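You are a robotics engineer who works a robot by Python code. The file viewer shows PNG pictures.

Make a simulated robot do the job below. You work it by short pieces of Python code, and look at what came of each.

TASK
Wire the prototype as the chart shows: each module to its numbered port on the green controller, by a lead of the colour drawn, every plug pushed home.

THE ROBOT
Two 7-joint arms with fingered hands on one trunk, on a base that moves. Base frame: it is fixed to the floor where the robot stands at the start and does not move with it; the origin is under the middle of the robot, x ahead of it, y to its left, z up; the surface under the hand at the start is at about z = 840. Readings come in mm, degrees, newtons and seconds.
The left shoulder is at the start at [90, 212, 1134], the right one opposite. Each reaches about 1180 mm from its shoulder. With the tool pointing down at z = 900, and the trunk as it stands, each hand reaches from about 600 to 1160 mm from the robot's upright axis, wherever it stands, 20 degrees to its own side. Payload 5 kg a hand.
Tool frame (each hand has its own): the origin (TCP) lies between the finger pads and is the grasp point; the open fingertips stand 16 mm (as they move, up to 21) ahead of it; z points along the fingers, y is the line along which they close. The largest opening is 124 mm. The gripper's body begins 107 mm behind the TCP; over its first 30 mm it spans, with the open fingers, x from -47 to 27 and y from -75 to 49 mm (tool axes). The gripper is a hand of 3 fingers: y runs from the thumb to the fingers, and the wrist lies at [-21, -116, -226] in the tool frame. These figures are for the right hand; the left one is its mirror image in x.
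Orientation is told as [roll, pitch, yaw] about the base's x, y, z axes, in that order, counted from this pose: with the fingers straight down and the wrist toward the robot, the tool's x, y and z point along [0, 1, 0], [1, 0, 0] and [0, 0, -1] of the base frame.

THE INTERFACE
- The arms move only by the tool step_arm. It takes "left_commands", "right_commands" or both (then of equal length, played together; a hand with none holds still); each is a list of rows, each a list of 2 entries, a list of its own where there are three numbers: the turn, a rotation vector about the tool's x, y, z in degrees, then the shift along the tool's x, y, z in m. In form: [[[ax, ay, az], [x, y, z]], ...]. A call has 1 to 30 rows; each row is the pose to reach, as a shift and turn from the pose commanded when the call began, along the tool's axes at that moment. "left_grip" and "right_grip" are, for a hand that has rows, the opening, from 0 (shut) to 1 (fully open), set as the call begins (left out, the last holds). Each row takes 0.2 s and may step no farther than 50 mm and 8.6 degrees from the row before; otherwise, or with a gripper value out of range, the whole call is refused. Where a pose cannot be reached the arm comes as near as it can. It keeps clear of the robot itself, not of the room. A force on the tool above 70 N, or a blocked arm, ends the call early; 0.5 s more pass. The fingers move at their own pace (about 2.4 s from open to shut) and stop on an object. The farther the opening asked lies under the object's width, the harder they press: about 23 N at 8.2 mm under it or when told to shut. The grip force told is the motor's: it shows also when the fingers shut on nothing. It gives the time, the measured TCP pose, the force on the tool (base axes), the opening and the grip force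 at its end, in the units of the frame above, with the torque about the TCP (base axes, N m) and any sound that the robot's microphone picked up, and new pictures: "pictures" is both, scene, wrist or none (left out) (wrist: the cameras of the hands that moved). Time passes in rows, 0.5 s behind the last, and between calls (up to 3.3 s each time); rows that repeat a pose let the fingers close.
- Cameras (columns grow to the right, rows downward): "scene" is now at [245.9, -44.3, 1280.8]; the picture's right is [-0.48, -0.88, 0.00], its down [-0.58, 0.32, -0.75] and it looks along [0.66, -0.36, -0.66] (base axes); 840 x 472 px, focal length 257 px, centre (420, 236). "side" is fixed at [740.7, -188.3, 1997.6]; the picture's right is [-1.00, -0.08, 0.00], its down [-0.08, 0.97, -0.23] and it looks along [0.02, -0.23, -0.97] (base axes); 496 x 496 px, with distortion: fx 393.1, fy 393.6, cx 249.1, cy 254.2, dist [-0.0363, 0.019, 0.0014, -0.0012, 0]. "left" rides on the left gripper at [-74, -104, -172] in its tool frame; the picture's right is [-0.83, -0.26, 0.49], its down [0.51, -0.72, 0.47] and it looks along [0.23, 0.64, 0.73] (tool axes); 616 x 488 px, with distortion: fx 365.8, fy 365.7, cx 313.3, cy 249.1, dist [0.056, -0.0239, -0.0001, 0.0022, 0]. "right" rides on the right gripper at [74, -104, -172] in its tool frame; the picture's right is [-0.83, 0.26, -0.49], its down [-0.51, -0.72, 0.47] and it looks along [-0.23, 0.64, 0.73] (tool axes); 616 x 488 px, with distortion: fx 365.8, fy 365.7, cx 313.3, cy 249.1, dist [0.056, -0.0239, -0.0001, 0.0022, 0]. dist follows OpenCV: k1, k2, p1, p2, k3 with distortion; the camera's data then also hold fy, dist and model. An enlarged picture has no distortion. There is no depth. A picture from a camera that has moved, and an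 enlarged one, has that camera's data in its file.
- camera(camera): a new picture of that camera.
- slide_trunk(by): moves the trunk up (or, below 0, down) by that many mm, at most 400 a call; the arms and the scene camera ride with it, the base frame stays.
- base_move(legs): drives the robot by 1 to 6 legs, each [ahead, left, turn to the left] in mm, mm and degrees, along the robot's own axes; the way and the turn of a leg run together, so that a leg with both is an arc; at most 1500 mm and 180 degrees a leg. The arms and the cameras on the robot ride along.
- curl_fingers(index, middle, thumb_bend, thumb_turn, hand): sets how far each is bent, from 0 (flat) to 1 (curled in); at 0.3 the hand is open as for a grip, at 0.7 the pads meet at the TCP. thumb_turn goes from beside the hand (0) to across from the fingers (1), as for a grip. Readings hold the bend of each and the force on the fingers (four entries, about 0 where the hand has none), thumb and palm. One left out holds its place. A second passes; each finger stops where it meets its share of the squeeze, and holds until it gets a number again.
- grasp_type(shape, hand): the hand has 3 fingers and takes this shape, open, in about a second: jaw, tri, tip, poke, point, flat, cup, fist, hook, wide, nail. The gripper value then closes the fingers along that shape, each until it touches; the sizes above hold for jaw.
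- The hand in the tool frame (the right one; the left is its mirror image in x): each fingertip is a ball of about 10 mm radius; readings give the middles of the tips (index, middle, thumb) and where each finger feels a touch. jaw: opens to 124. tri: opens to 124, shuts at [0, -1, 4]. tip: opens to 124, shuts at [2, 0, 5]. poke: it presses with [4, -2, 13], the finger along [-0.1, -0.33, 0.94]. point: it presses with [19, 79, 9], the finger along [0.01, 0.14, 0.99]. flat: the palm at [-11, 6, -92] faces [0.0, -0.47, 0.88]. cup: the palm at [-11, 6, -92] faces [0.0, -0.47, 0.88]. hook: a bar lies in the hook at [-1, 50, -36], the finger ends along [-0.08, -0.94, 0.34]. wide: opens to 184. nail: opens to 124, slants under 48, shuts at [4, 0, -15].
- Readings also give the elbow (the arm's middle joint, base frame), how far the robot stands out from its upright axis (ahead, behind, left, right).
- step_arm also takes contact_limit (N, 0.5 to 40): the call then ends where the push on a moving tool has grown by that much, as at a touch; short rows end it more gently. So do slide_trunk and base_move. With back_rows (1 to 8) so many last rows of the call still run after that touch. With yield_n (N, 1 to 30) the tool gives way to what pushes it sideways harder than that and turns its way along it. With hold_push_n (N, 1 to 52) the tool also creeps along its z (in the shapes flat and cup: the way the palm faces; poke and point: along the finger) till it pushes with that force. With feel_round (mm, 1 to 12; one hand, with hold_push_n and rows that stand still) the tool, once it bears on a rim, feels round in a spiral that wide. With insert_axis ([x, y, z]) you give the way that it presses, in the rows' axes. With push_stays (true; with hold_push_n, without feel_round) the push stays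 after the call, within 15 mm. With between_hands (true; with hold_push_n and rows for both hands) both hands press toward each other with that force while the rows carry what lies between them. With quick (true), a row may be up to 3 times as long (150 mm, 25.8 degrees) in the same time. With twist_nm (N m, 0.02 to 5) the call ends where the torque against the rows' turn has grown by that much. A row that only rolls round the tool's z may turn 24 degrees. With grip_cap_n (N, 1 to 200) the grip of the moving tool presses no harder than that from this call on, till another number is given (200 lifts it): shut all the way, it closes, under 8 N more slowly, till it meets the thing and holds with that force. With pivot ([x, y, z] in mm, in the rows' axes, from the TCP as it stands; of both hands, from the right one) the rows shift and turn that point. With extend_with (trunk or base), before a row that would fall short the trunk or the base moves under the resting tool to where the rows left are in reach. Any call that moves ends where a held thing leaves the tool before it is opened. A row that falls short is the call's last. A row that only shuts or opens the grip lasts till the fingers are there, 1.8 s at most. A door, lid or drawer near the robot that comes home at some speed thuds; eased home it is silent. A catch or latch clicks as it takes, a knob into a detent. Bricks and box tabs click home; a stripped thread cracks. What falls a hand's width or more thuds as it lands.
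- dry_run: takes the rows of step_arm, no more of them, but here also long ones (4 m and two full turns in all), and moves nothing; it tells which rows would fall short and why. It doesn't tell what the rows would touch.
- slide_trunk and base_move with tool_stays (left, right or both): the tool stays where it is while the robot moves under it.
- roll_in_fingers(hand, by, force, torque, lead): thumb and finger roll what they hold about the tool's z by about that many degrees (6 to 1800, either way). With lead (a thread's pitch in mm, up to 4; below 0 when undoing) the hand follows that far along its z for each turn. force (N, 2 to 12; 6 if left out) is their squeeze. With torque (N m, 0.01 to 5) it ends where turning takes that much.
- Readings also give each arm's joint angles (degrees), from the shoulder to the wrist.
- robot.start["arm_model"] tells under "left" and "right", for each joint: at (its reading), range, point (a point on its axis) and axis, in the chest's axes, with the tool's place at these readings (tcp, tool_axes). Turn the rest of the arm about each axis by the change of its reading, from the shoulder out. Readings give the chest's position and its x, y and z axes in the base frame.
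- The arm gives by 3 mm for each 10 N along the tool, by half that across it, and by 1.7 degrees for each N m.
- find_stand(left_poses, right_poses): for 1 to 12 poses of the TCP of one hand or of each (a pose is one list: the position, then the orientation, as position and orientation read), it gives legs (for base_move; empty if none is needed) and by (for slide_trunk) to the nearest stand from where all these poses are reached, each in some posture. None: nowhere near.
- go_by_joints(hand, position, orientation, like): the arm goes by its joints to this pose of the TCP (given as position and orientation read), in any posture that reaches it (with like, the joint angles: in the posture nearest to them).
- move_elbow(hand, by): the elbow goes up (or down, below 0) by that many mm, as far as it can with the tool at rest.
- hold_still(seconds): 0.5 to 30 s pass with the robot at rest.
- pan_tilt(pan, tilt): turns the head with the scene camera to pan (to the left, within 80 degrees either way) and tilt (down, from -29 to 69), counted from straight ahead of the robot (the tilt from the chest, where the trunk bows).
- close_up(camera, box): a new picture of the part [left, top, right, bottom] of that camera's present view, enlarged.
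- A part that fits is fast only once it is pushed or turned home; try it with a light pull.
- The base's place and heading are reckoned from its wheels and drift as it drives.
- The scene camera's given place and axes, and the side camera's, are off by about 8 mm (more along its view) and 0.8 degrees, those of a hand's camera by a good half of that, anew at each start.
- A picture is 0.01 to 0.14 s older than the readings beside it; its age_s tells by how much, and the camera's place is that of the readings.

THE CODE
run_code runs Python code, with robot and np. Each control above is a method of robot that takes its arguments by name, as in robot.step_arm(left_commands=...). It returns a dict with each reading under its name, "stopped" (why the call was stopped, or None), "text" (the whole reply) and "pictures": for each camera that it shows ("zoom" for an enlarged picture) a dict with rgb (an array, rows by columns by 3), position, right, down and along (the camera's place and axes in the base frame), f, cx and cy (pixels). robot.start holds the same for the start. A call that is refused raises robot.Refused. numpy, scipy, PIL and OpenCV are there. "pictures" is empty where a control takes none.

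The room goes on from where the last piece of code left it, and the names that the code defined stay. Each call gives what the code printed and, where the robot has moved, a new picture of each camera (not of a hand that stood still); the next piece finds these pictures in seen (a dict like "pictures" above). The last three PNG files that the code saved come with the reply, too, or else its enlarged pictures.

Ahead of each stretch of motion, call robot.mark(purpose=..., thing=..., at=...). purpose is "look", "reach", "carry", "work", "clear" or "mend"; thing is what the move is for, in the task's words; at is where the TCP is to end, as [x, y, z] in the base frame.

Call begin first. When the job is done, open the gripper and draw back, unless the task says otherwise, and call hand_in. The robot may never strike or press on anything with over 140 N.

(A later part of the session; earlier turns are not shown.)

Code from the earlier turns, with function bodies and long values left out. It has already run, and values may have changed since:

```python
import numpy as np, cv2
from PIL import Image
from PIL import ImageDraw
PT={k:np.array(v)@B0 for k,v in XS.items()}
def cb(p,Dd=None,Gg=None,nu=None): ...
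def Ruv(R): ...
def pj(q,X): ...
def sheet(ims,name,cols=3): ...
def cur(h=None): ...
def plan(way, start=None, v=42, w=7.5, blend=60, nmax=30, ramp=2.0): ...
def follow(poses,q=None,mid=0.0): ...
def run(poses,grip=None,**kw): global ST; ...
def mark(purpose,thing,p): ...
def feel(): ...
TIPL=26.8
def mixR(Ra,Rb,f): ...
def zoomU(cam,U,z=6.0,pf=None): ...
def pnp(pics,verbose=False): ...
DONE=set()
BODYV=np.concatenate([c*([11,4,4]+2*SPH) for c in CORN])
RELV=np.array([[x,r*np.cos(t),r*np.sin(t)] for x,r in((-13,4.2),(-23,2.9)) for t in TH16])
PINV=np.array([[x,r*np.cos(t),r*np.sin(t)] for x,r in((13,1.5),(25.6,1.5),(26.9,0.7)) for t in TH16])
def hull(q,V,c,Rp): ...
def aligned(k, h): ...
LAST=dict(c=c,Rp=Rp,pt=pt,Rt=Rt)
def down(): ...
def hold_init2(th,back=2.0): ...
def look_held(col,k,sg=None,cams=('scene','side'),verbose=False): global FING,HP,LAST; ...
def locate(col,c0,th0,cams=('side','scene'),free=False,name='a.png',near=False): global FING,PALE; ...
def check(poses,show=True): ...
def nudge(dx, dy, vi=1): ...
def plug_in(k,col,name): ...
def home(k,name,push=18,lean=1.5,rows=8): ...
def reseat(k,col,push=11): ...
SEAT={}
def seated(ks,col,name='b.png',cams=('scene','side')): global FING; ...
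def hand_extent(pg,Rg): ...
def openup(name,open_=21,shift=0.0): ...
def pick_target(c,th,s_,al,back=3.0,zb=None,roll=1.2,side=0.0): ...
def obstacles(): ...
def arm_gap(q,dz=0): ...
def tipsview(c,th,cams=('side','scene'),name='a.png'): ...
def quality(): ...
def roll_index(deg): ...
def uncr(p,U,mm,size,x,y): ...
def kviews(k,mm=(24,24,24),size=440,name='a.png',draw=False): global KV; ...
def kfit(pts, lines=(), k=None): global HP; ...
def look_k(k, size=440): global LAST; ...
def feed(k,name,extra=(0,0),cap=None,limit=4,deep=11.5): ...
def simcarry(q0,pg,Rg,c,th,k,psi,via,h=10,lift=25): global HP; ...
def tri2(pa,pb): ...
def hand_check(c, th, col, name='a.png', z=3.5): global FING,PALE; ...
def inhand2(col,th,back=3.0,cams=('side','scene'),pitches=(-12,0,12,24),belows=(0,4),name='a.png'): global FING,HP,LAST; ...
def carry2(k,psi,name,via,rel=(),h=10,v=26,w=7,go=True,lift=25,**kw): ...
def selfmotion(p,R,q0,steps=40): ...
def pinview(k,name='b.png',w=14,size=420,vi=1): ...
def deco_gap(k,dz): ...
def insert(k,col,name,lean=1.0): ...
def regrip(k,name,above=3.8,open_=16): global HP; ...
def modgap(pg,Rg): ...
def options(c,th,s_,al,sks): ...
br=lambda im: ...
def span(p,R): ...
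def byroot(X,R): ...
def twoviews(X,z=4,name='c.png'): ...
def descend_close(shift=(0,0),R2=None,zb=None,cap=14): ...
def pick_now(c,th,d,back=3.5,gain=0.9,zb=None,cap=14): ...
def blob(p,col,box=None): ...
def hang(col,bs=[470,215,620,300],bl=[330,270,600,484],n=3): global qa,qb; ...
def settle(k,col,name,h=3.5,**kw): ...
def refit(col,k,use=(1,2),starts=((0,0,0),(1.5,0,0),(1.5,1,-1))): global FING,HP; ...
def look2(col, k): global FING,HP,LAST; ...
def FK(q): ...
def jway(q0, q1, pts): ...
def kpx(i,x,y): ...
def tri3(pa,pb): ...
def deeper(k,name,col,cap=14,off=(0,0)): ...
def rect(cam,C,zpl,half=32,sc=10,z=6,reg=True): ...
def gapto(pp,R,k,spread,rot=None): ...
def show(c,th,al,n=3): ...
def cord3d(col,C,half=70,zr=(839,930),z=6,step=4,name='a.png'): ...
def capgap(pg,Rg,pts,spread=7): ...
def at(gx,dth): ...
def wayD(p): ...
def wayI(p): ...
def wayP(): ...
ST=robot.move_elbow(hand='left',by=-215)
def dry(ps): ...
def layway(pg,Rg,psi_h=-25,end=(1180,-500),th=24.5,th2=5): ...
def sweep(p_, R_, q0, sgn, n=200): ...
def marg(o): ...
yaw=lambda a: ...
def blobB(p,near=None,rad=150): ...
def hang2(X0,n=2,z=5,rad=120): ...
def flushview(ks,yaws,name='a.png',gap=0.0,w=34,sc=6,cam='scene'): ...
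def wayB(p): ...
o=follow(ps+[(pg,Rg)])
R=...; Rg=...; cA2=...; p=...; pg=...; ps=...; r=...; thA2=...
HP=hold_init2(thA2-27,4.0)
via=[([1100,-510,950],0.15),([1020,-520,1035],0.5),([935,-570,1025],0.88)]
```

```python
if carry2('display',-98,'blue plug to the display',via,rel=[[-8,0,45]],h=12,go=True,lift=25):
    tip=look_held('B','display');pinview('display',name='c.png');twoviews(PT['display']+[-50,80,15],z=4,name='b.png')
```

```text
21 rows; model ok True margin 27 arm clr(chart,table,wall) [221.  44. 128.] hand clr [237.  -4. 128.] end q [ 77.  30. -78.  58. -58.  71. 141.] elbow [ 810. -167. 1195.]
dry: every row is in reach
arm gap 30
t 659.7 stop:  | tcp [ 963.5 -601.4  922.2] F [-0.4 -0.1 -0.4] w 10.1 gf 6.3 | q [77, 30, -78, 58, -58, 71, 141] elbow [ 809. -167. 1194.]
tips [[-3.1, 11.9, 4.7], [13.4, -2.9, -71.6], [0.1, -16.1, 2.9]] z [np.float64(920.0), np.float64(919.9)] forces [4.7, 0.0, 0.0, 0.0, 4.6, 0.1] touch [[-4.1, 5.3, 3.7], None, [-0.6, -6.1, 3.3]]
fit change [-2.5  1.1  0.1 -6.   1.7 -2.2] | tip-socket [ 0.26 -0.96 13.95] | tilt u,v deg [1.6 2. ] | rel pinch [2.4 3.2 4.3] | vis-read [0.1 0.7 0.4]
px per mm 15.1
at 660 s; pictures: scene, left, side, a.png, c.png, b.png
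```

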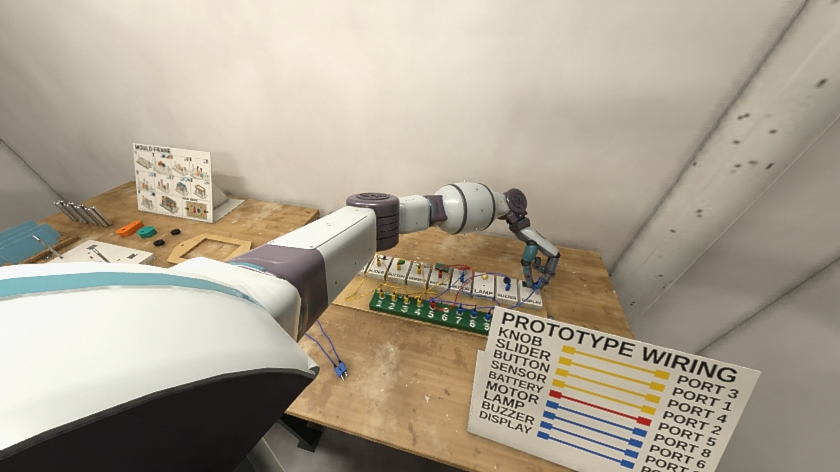

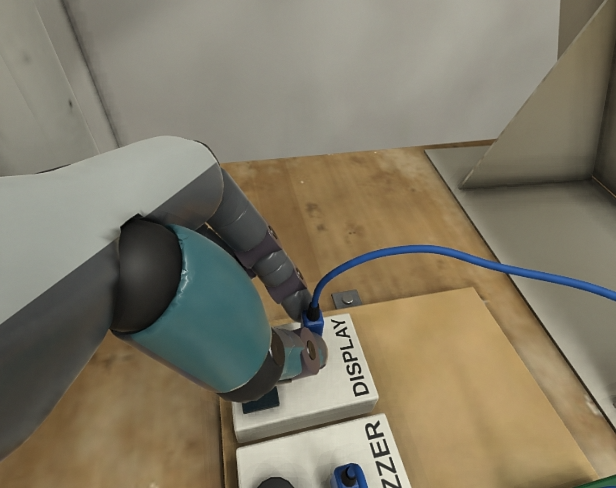

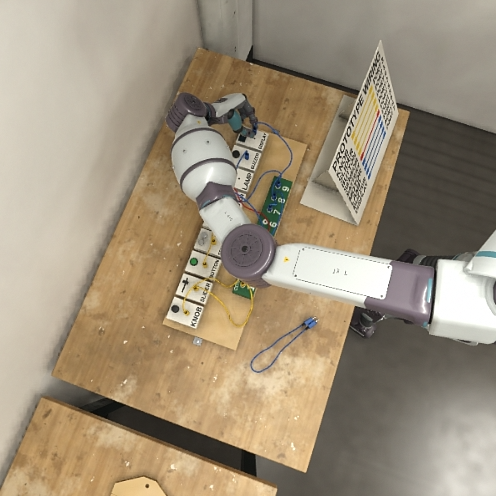

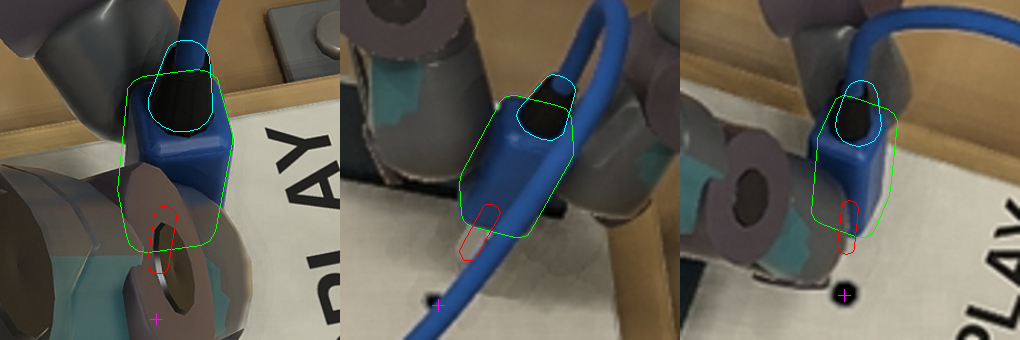

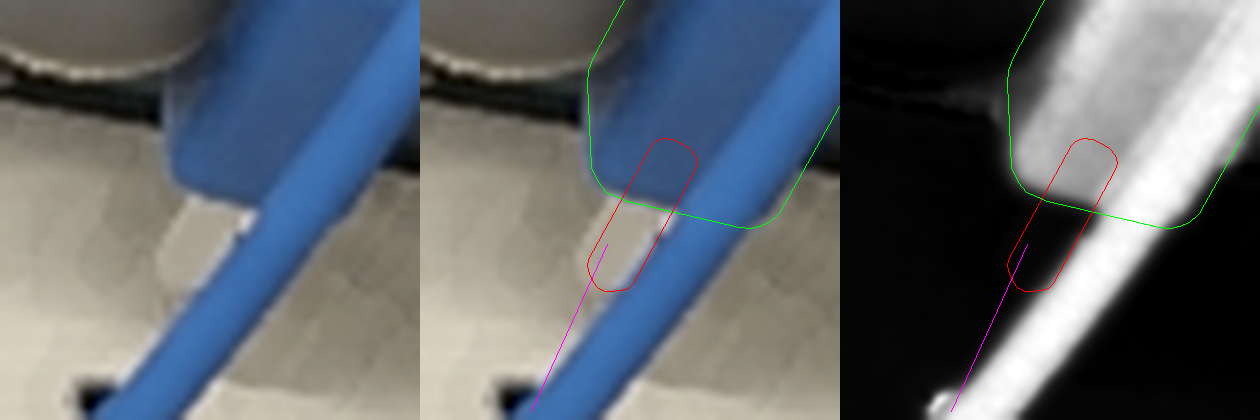

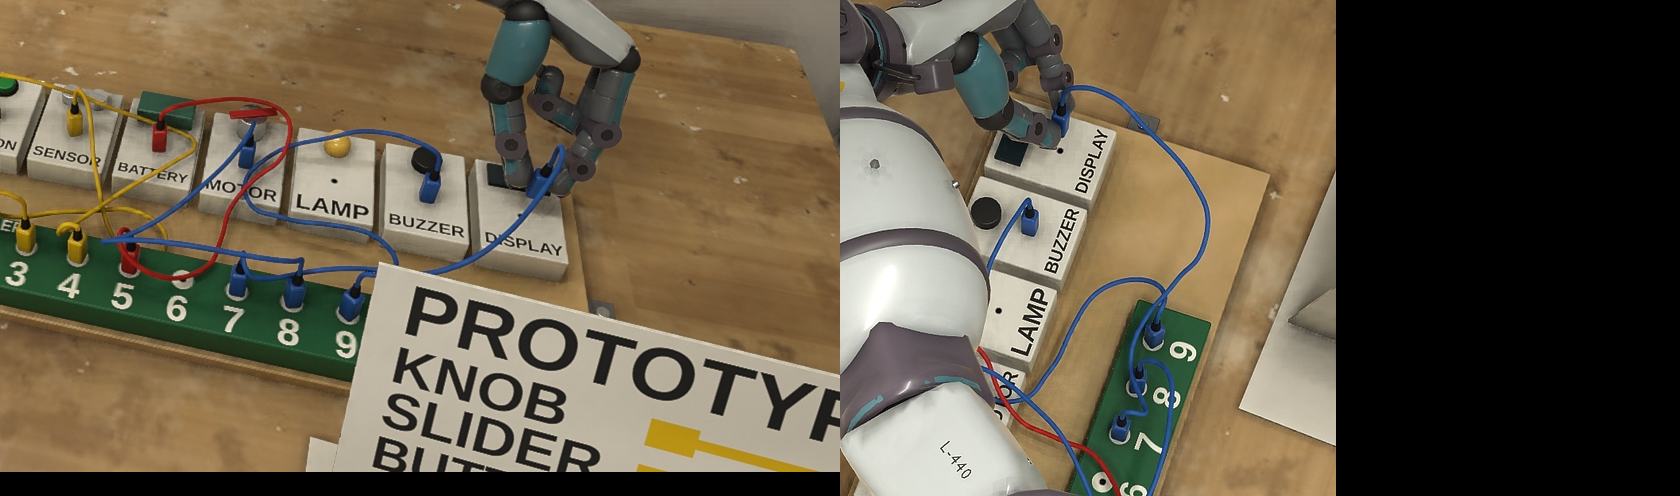

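```python
nudge(-0.6,0.0,vi=2);pa,Ra=aligned('display',4.2);mark('carry','blue plug to the display',pa)
run(plan([(pa,Ra)],v=4,w=3.5));look_held('B','display');kviews('display',mm=(22,16,16),size=480,name='b.png',draw=False);kviews('display',mm=(22,16,16),size=480,name='c.png',draw=True)
```

```text
tip moved by [0.56 0.27 0.  ] tilt [2.2 2.3]
t 661.3 stop:  | tcp [ 963.3 -599.9  912. ] F [ 0.2  0.6 -0.1] w 10.2 gf 6.4 | q [75, 29, -76, 54, -56, 73, 138] elbow [ 805. -174. 1184.]
fit change [-2.5 -1.7 -0.4 -0.4 -0.6  0.8] | tip-socket [-0.62  0.57  6.45] | tilt u,v deg [-1.5 -0.8] | rel pinch [-0.   1.5  3.9] | vis-read [0.5 0.5 0.2]
at 661 s; pictures: scene, left, side, a.png, b.png, c.png
```

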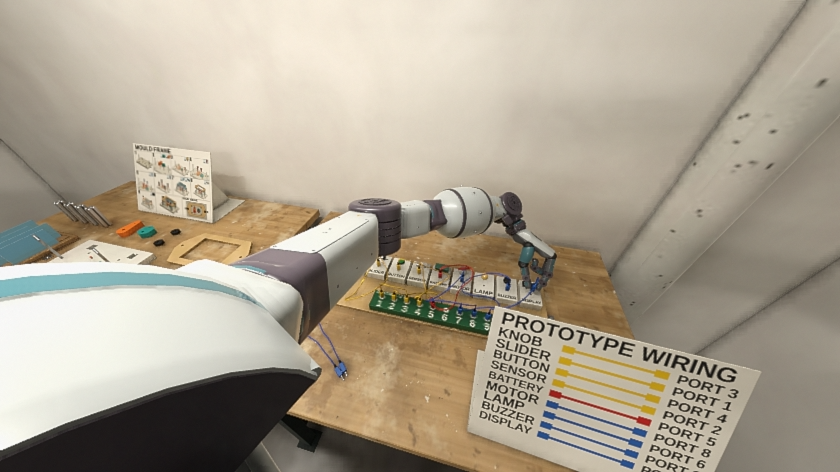

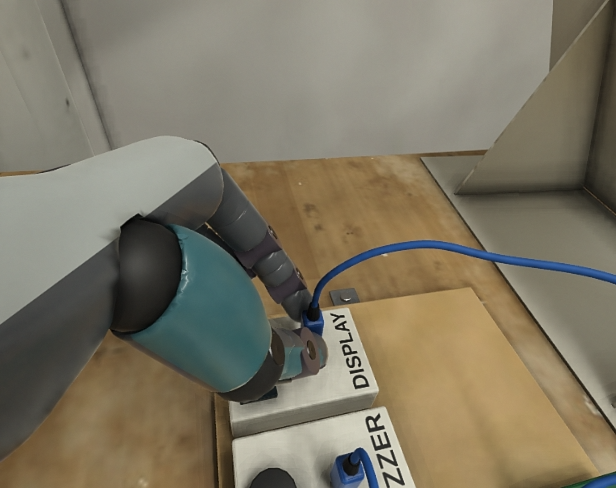

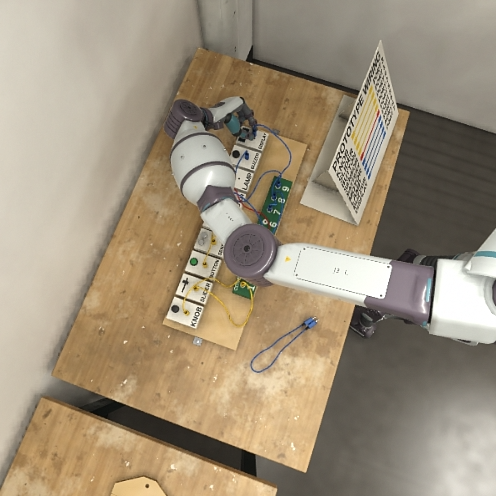

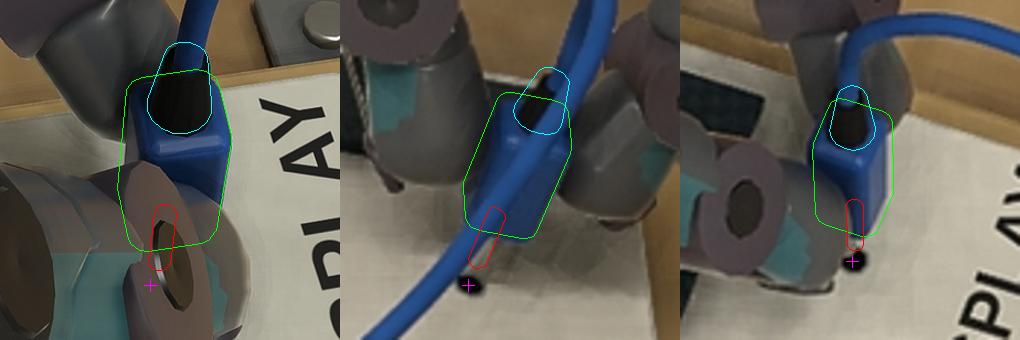

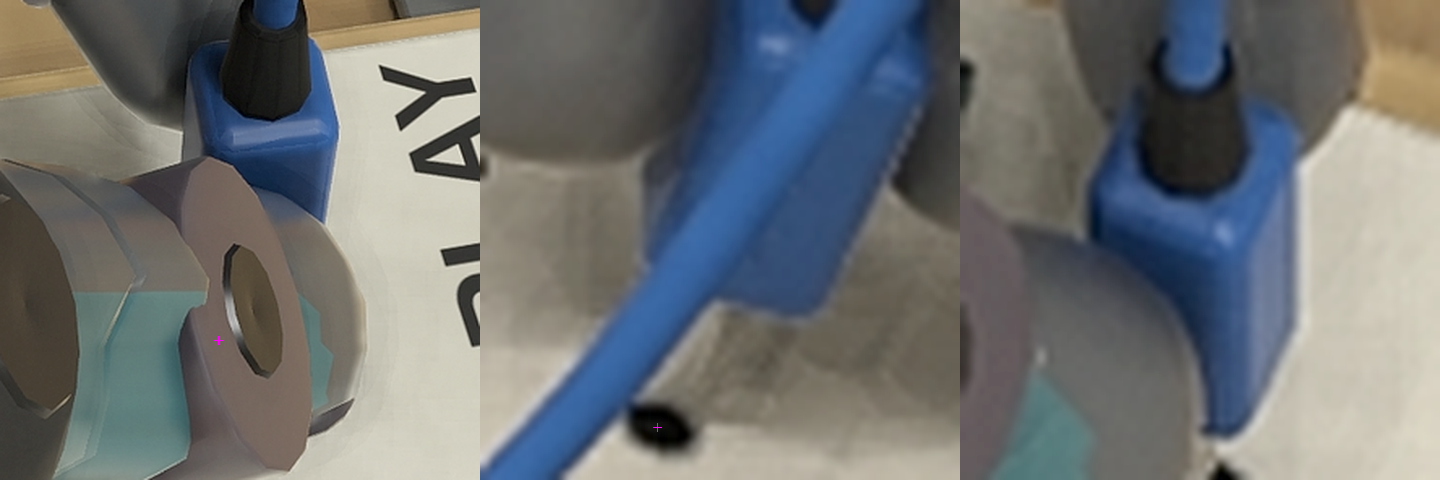

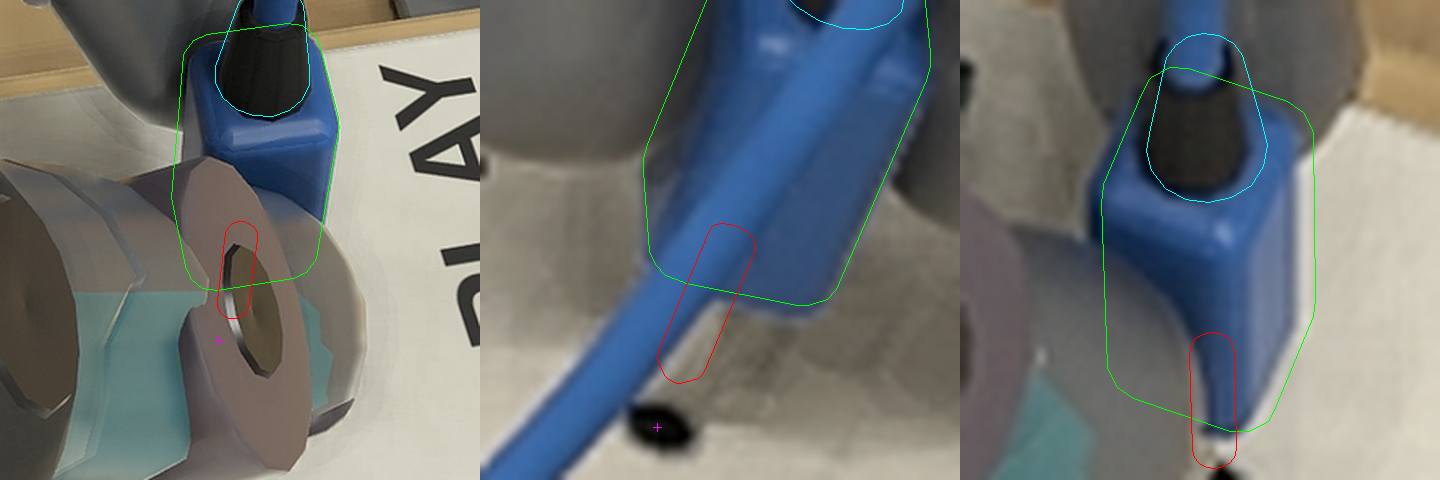

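```python
def nudge2(ds,dsd):
    global HP
    rows=[];b=[]
    for vi,d_ in((1,ds),(2,dsd)):
        p_,nu=LAST['views'][vi];q=cb(p_,nu=nu);c=LAST['c']+13*LAST['Rp'][:,0];P0,z0=pj(q,c);J=np.stack([(pj(q,c+e)[0][0]-P0[0])*z0[0]/q['f'] for e in np.eye(3)],1);rows.append(J);b+=list(d_)
    x,res_,*_=np.linalg.lstsq(np.vstack(rows),np.array(b),rcond=None);LAST['c']=LAST['c']+x;HP=(LAST['Rt'].T@(LAST['c']-LAST['pt']),HP[1]);print('moved',x.round(2),'res',np.sqrt(res_).round(2))
nudge2((-0.55,0.8),(-1.2,0.2));print('tip-socket',(LAST['c']+TIPL*LAST['Rp'][:,0]-PT['display']).round(2))
ims=[]
for vi in(1,2):
    p_,nu=LAST['views'][vi];q=cb(p_,nu=nu);P,z=pj(q,PT['display']+[0,0,8]);w=int(11*q['f']/z[0]);l,t=int(P[0,0])-w,int(P[0,1])-w;sc=480/2/w
    im=Image.fromarray(p_['rgb']).crop((l,t,l+2*w,t+2*w)).resize((480,480),Image.LANCZOS);ims.append(im.copy());d=ImageDraw.Draw(im);f=lambda P:[((x-l+0.5)*sc,(y-t+0.5)*sc) for x,y in P]
    for Vv,cl in((BODYV,(0,255,0)),(PINV,(255,0,0))): h=hull(q,Vv,LAST['c'],LAST['Rp']);d.line(f(np.r_[h,h[:1]]),fill=cl)
    d.line(f(pj(q,[PT['display'],PT['display']+[0,0,18]])[0]),fill=(255,0,255));ims.append(im)
sheet(ims,'a.png',2)
```

```text
moved [ 1.44 -0.58 -2.71] res [0.41]
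tip-socket [ 0.82 -0.01  3.74]
at 661 s; pictures: a.png
```

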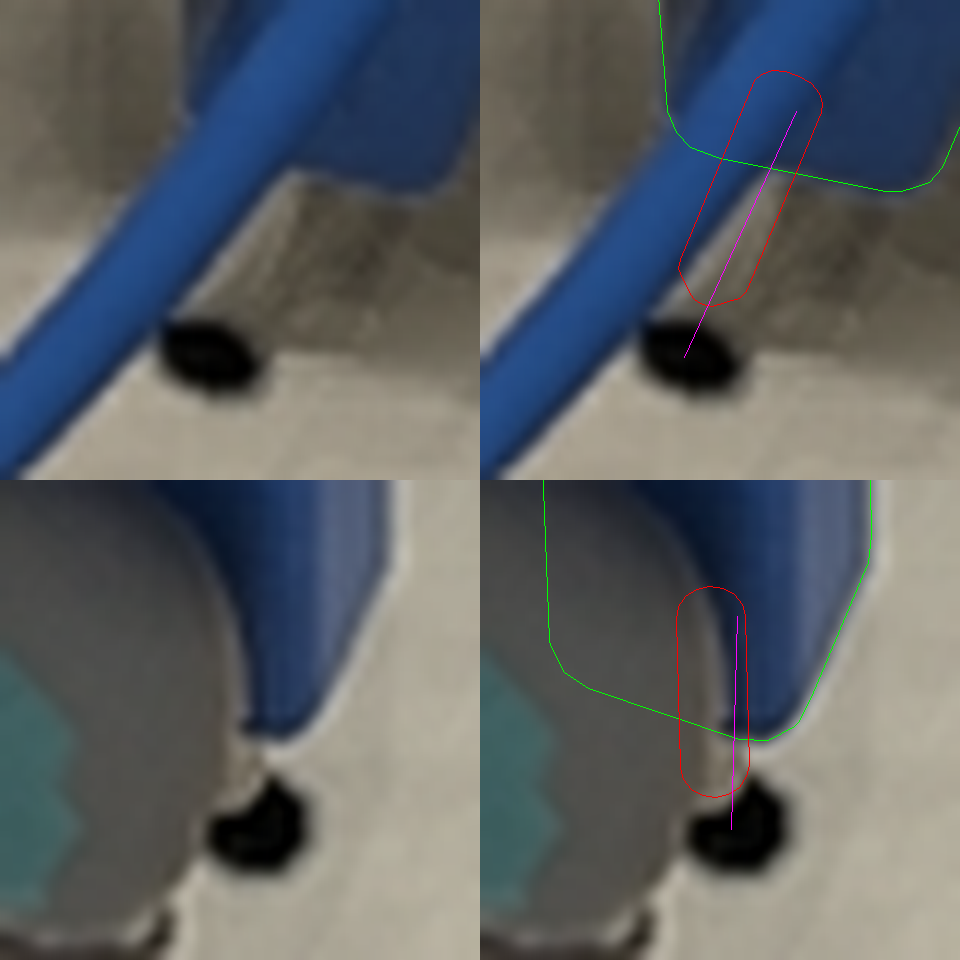

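```python
def pin2(k,name='a.png',mm=11,draw=True):
    ims=[]
    for cam in('scene','side'):
        p_=zoomU(cam,PT[k]+[0,0,14]);q=cb(p_,nu=pnp([p_]));P,z=pj(q,PT[k]+[0,0,8]);w=int(mm*q['f']/z[0]);l,t=int(P[0,0])-w,int(P[0,1])-w;sc=480/2/w
        im=Image.fromarray(np.clip((p_['rgb']/255.)**0.8*275,0,255).astype(np.uint8)).crop((l,t,l+2*w,t+2*w)).resize((480,480),Image.LANCZOS);d=ImageDraw.Draw(im);f=lambda P:[((x-l+0.5)*sc,(y-t+0.5)*sc) for x,y in P]
        if draw: d.line(f(pj(q,[PT[k],PT[k]+[0,0,26]])[0]),fill=(255,0,255))
        ims.append(im)
    sheet(ims,name,2)
p0_=cur()[0];feed('display','push the blue plug home in the display',extra=(-0.2,0),limit=3,deep=7.5,cap=8);print((cur()[0]-p0_).round(1));pin2('display',mm=20,name='b.png');look2('B','display')
```

```text
t 664.1 stop: stopped in row 11 (left hand): the force on the tool changed by as much as  | tcp [ 961.8 -600.1  904.8] F [-0.1  0.6  1.5] w 10.7 gf 6.3 | q [75, 29, -77, 56, -57, 71, 138] elbow [ 804. -172. 1182.]
depth about 3.6
[-1.5 -0.1 -7.2]
tip-socket [-2.   -1.   -1.84] tilt [-2.  -2.3] rel pinch [0.9 3.4 4.1]
at 664 s; pictures: scene, left, side, b.png, a.png
```

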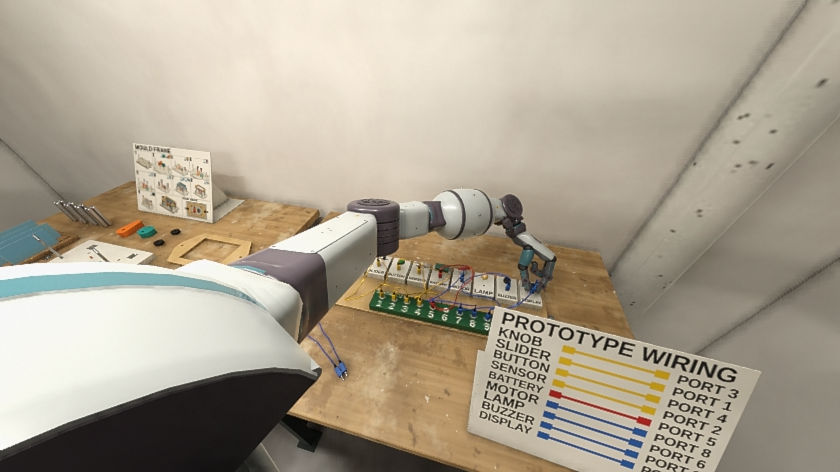

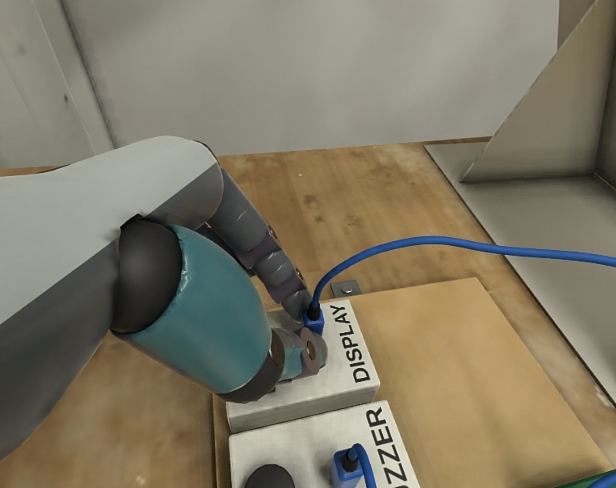

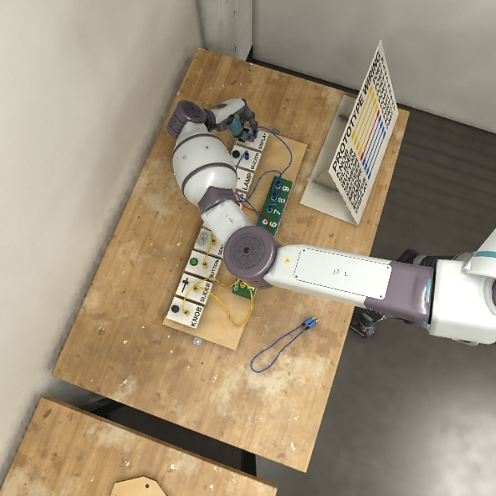

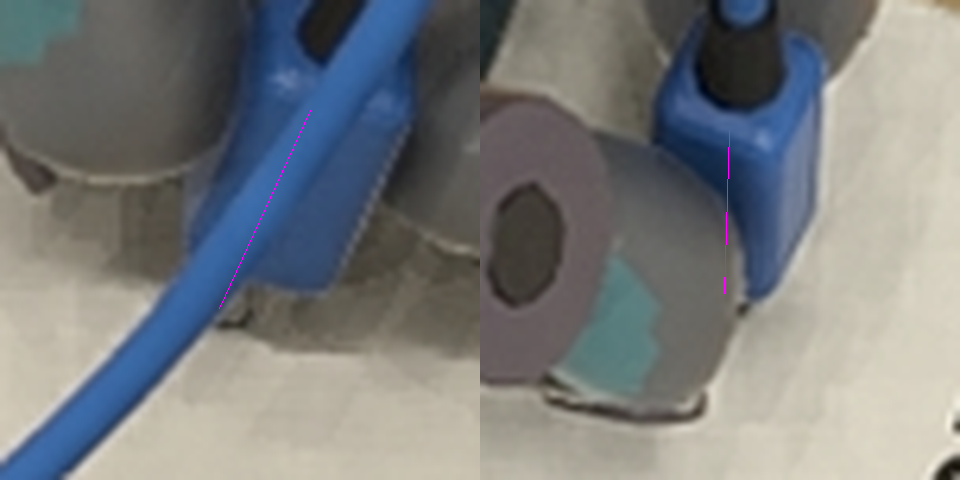

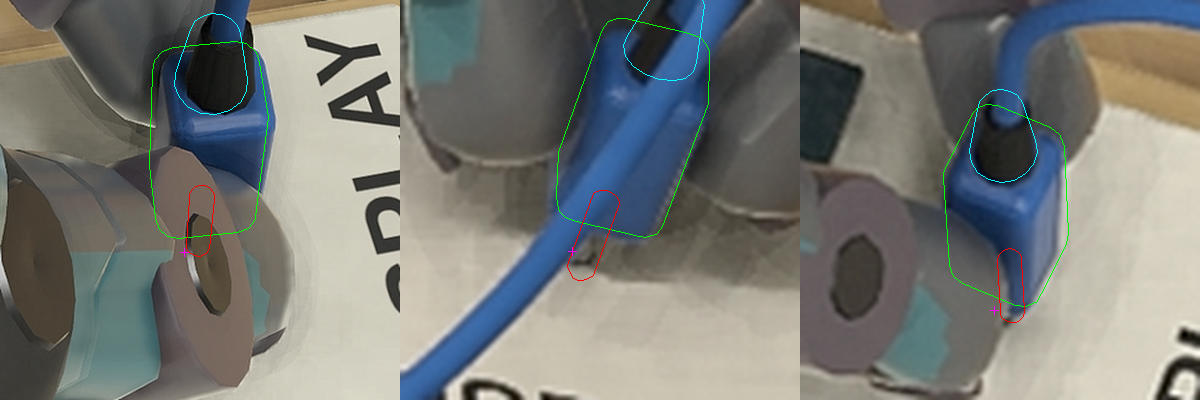

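```python
p,R=cur();o=np.array([-1.4,-0.5,0]);mark('work','push the blue plug home in the display',p+[0,0,-11])
run([(p+o*0.6,R)]+[(p+o,R)]*9,hold_push_n=17,insert_axis=down(),grip_cap_n=200);snap='snap' in ST['text'];print('pressed',round(p[2]-cur()[0][2],1),snap);feel()
pin2('display',mm=20,name='c.png');seated(['display','buzzer'],'B');flushview(['display','buzzer'],[SEAT['display'][1],SEAT['buzzer'][1]])
if snap: DONE.add('display')
```

```text
t 666.4 stop:  | tcp [ 963.3 -600.8  893.8] F [ 3.2  4.  16. ] w 8.8 gf 22.4 | q [75, 28, -77, 54, -57, 71, 137] elbow [ 804. -175. 1179.]
    heard: snap
pressed 11.0 True
tips [[-3.1, 11.3, 5.2], [13.7, -3.2, -71.5], [-0.8, -14.5, 2.5]] z [np.float64(891.5), np.float64(891.9)] forces [21.5, 0.0, 0.1, 0.1, 32.9, 0.1] touch [[-3.3, 4.6, 3.9], None, [0.9, -10.0, 6.9]]
display gap under the body 4.64 tilt [-1.5 -2.8] yaw 67 score 362
buzzer gap under the body 0.7 tilt [-1.  -0.5] yaw 0 score 458
at 666 s; pictures: scene, left, side, c.png, b.png, a.png
```

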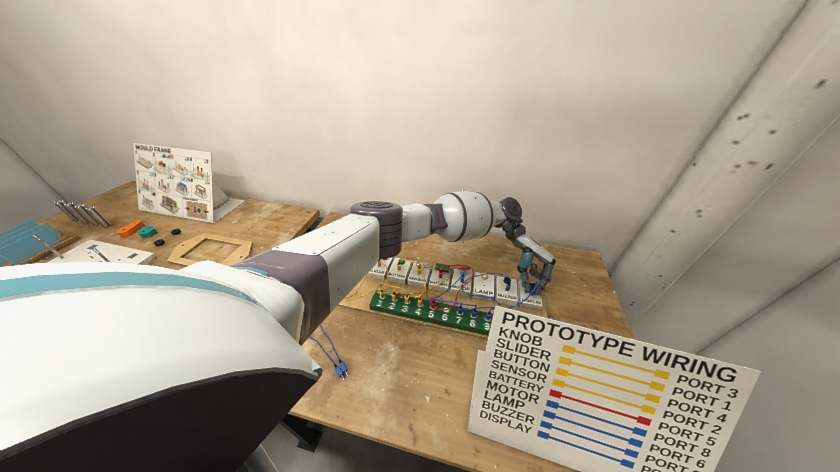

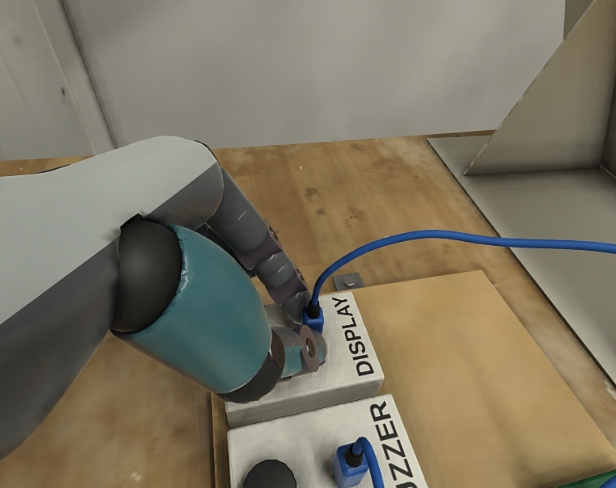

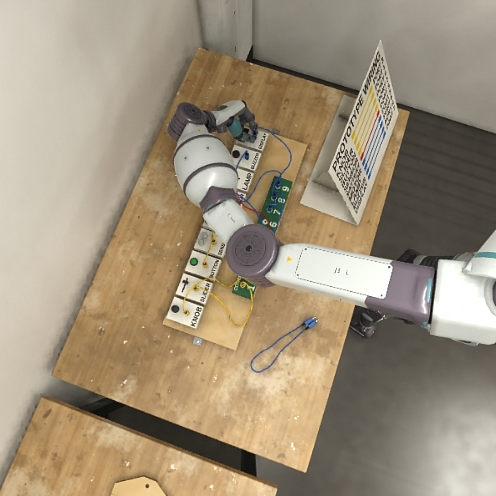

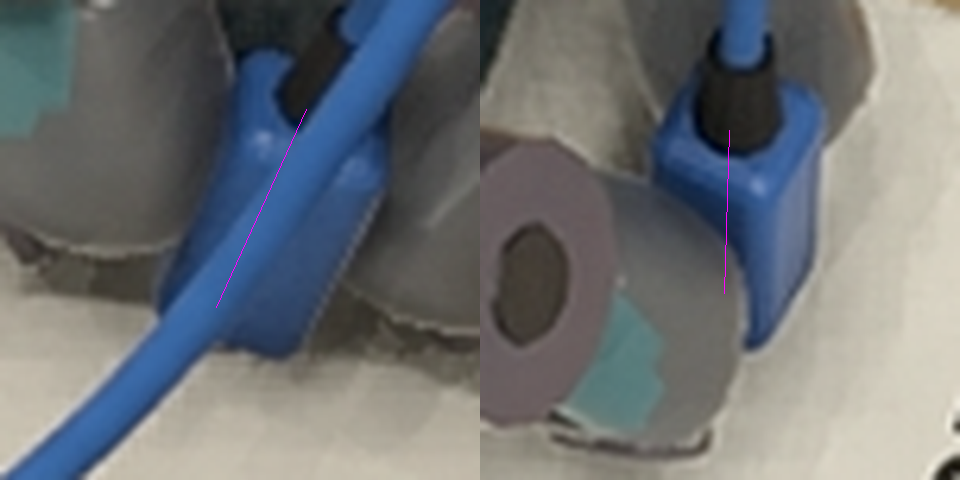

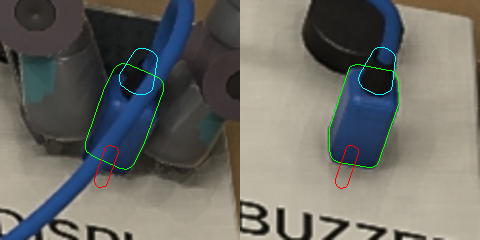

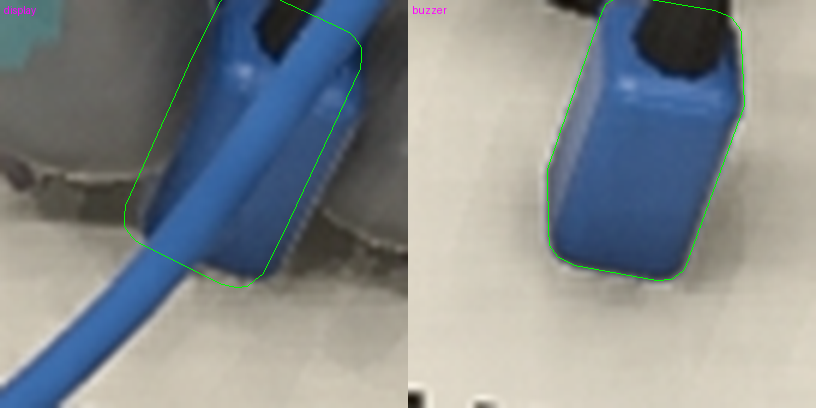

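```python
def flush2(ks,yaws,name='a.png',cam='side',mm=17,ref=None,gaps=(0,)):
    ims=[]
    for k,yw in zip(ks,yaws):
        a=zoomU(cam,(PT[k]+PT[ref])/2 if ref else PT[k]+[0,0,8],z=6);q=cb(a,nu=pnp([a]) if ref else np.zeros(6));P,z=pj(q,PT[k]+[0,0,16]);w=int(mm*q['f']/z[0]);l,t=int(P[0,0])-w,int(P[0,1])-w;sc=520/2/w
        im=Image.fromarray(np.clip((a['rgb']/255.)**0.8*285,0,255).astype(np.uint8)).crop((l,t,l+2*w,t+2*w)).resize((520,520),Image.LANCZOS);d=ImageDraw.Draw(im)
        y=np.array([np.cos(np.radians(yw)),np.sin(np.radians(yw)),0]);x=np.array([0,0,-1.]);Rp=np.stack([x,y,np.cross(x,y)],1)
        for g_,cl in zip(gaps,((0,255,0),(255,0,0))):
            for Vv in(BODYV,RELV):
                h=hull(q,Vv,PT[k]+[0,0,13+g_],Rp);d.line([((X-l+0.5)*sc,(Y-t+0.5)*sc) for X,Y in np.r_[h,h[:1]]],fill=cl)
        d.text((4,4),str(k),fill=(255,0,255));ims.append(im)
    sheet(ims,name,min(3,len(ims)))
flush2(['display','buzzer'],[80,0],'a.png',gaps=(0,2));flush2(['display','buzzer'],[80,0],'b.png',cam='scene',ref='lamp',mm=20,gaps=(0,2))
```

```text
at 666 s; pictures: a.png, b.png
```

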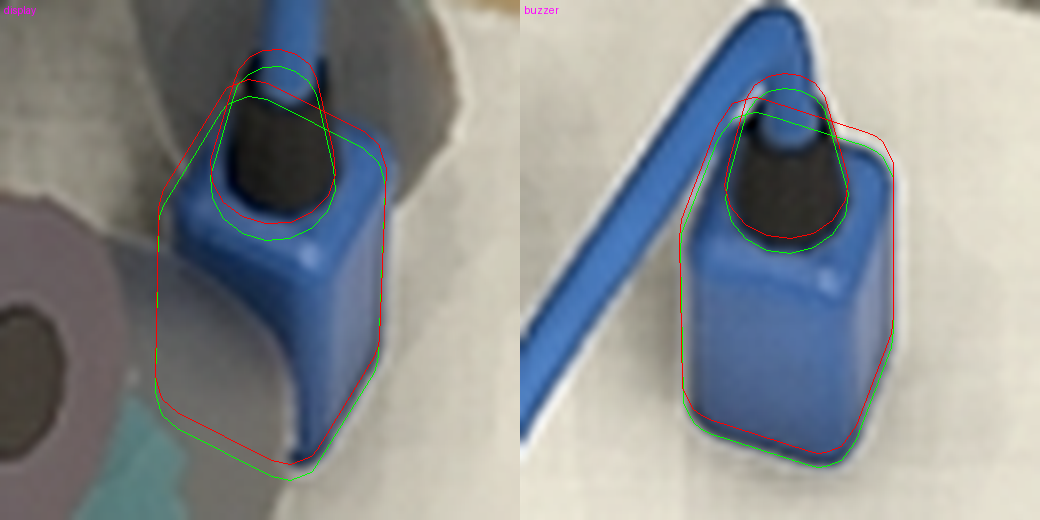

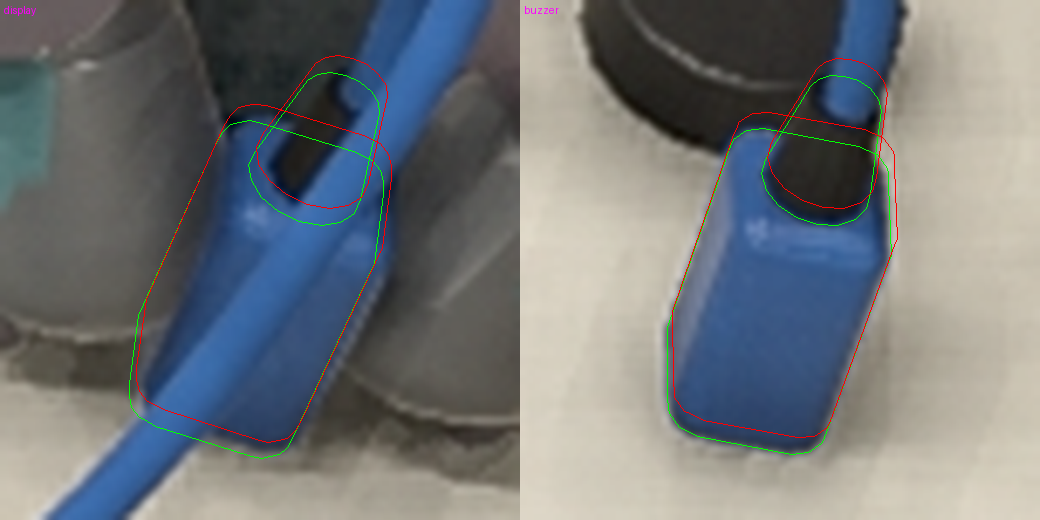

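```python
p,R=cur();F=Ruv(np.array(ST['left_wrist_force']));mark('work','push the blue plug home in the display',p+[0,0,3])
sh=np.array([-3.6,0.8,5.5])+np.array([0.15*F[0],0.15*F[1],0.33*F[2]]);base=np.array([0.15*F[0],0.15*F[1],0.33*F[2]])
run([(p+base*0.7,R),(p+base,R)]+[(p+base+(sh-base)*f,R) for f in(0.4,0.85,1)],grip=17/124)
p1,R=cur();print((p1-p).round(1));run([(p1,R)]*3,grip=0.0,grip_cap_n=200);feel();flush2(['display'],[80],'c.png',gaps=(0,2))
if ST['left_touch'] and ST['left_touch'][0] and ST['left_touch'][2]:
    p,R=cur();run([(p,R)]*7,hold_push_n=18,insert_axis=down(),grip_cap_n=200);print((p-cur()[0]).round(1));feel()
flush2(['display','buzzer'],[80,0],'a.png',gaps=(0,2));flush2(['display','buzzer'],[80,0],'b.png',cam='scene',ref='lamp',mm=20,gaps=(0,2))
```

```text
t 668.6 stop:  | tcp [ 957.3 -599.6  896.4] F [ 0.2 -0.1  0.5] w 16.3 gf 0.0 | q [74, 30, -77, 56, -57, 70, 138] elbow [ 801. -167. 1179.]
[-6.1  1.2  2.6]
t 670.2 stop:  | tcp [ 956.7 -599.3  896.3] F [-2.2  0.2  0.8] w 5.0 gf 22.7 | q [74, 30, -77, 56, -57, 70, 138] elbow [ 799. -169. 1178.]
tips [[-3.2, 10.9, 5.0], [12.3, -4.1, -67.8], [1.8, -14.4, 3.0]] z [np.float64(894.3), np.float64(892.5)] forces [23.1, 0.1, 0.0, 0.0, 23.3, 0.1] touch [[-2.3, 5.0, 4.5], None, [0.0, -5.6, 4.5]]
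t 671.8 stop:  | tcp [ 956.4 -600.   894.1] F [ 1.3  1.2 18.1] w 5.0 gf 23.3 | q [74, 29, -77, 55, -57, 71, 137] elbow [ 805. -173. 1176.]
[0.3 0.7 2.2]
tips [[-3.2, 10.9, 5.0], [12.4, -1.4, -70.9], [0.2, -14.2, 3.2]] z [np.float64(892.1), np.float64(891.1)] forces [24.7, 0.0, 0.0, 0.0, 34.3, 0.0] touch [[-3.6, 4.4, 4.3], None, [0.8, -10.8, 6.6]]
at 672 s; pictures: scene, left, side, c.png, a.png, b.png
```

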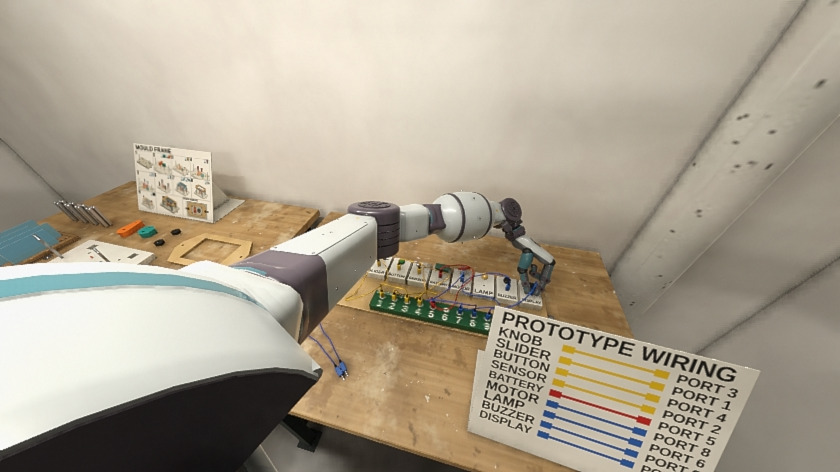

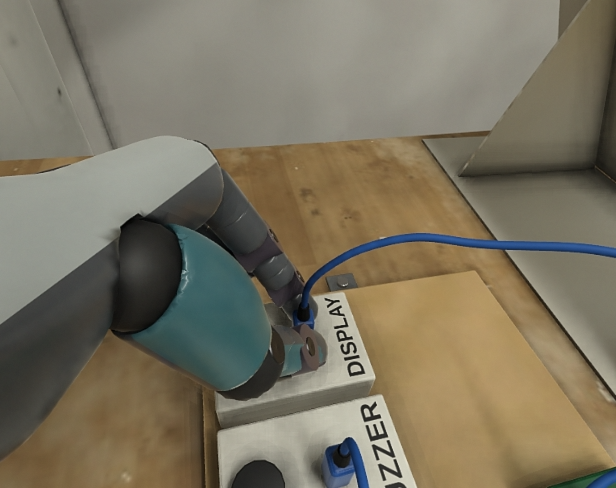

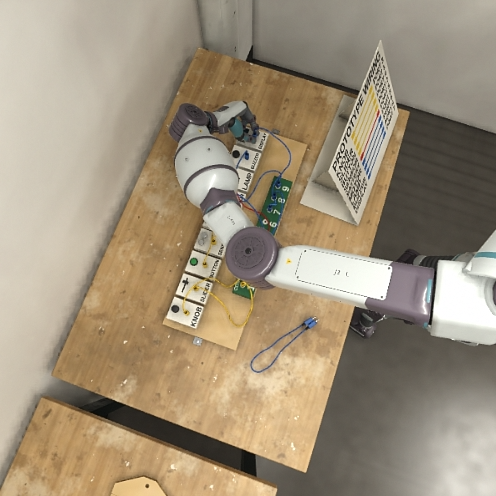

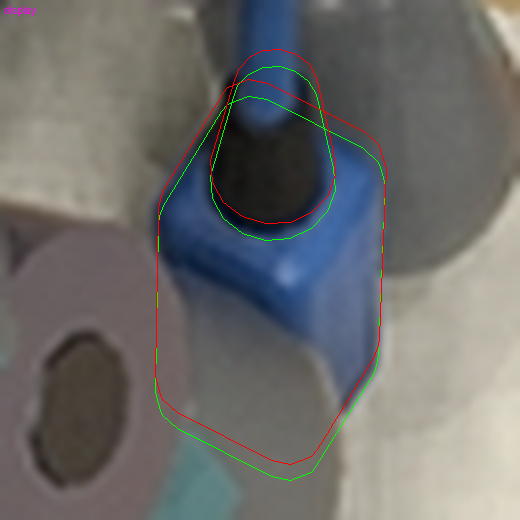

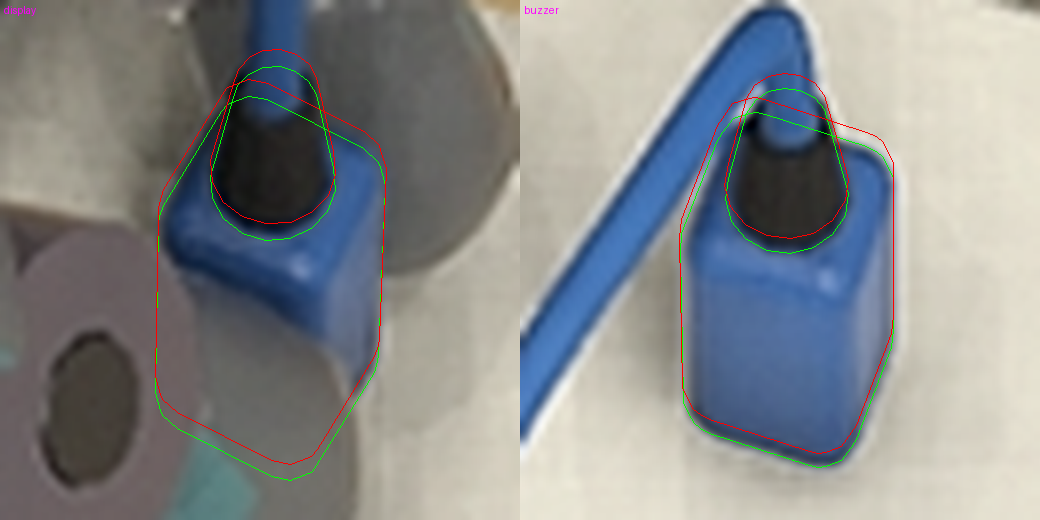

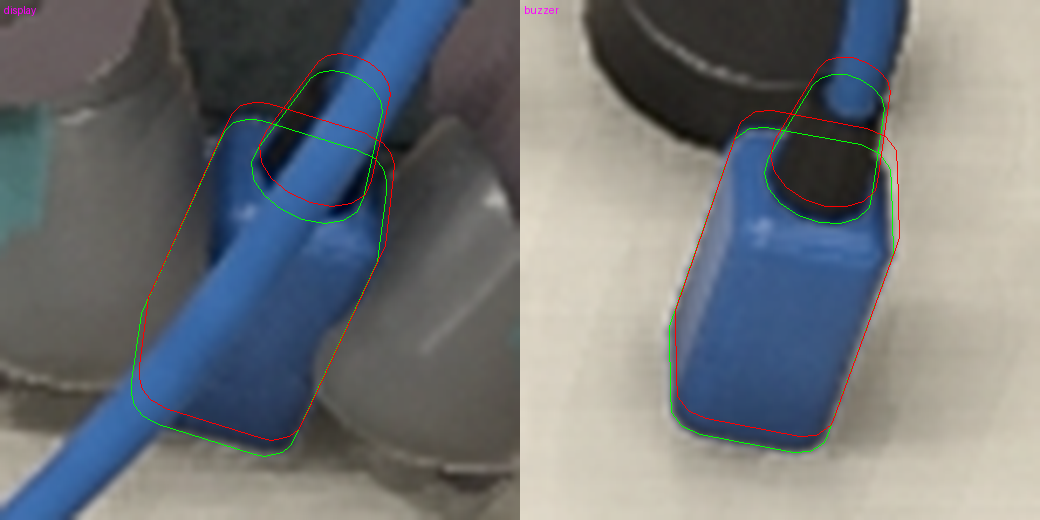

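```python
p,R=cur();mark('clear','let go of the display plug',p+[0,0,7])
run([(p+[0,0,4],R),(p+[0,0,7],R),(p+[1,0,10],R),(p+[2,0,13],R),(p+[2.5,0,14.5],R)],grip=17/124);print((cur()[0]-p).round(1))
flush2(['display','buzzer'],[80,0],'a.png',gaps=(0,2));flush2(['display','buzzer'],[80,0],'b.png',cam='scene',ref='lamp',mm=20,gaps=(0,2))
```

```text
t 673.4 stop:  | tcp [ 960.1 -598.9  902.2] F [-0.3 -0.5 -0.2] w 17.0 gf 0.2 | q [75, 30, -77, 56, -57, 71, 138] elbow [ 802. -168. 1182.]
[3.7 1.2 8.1]
at 673 s; pictures: scene, left, side, a.png, b.png
```

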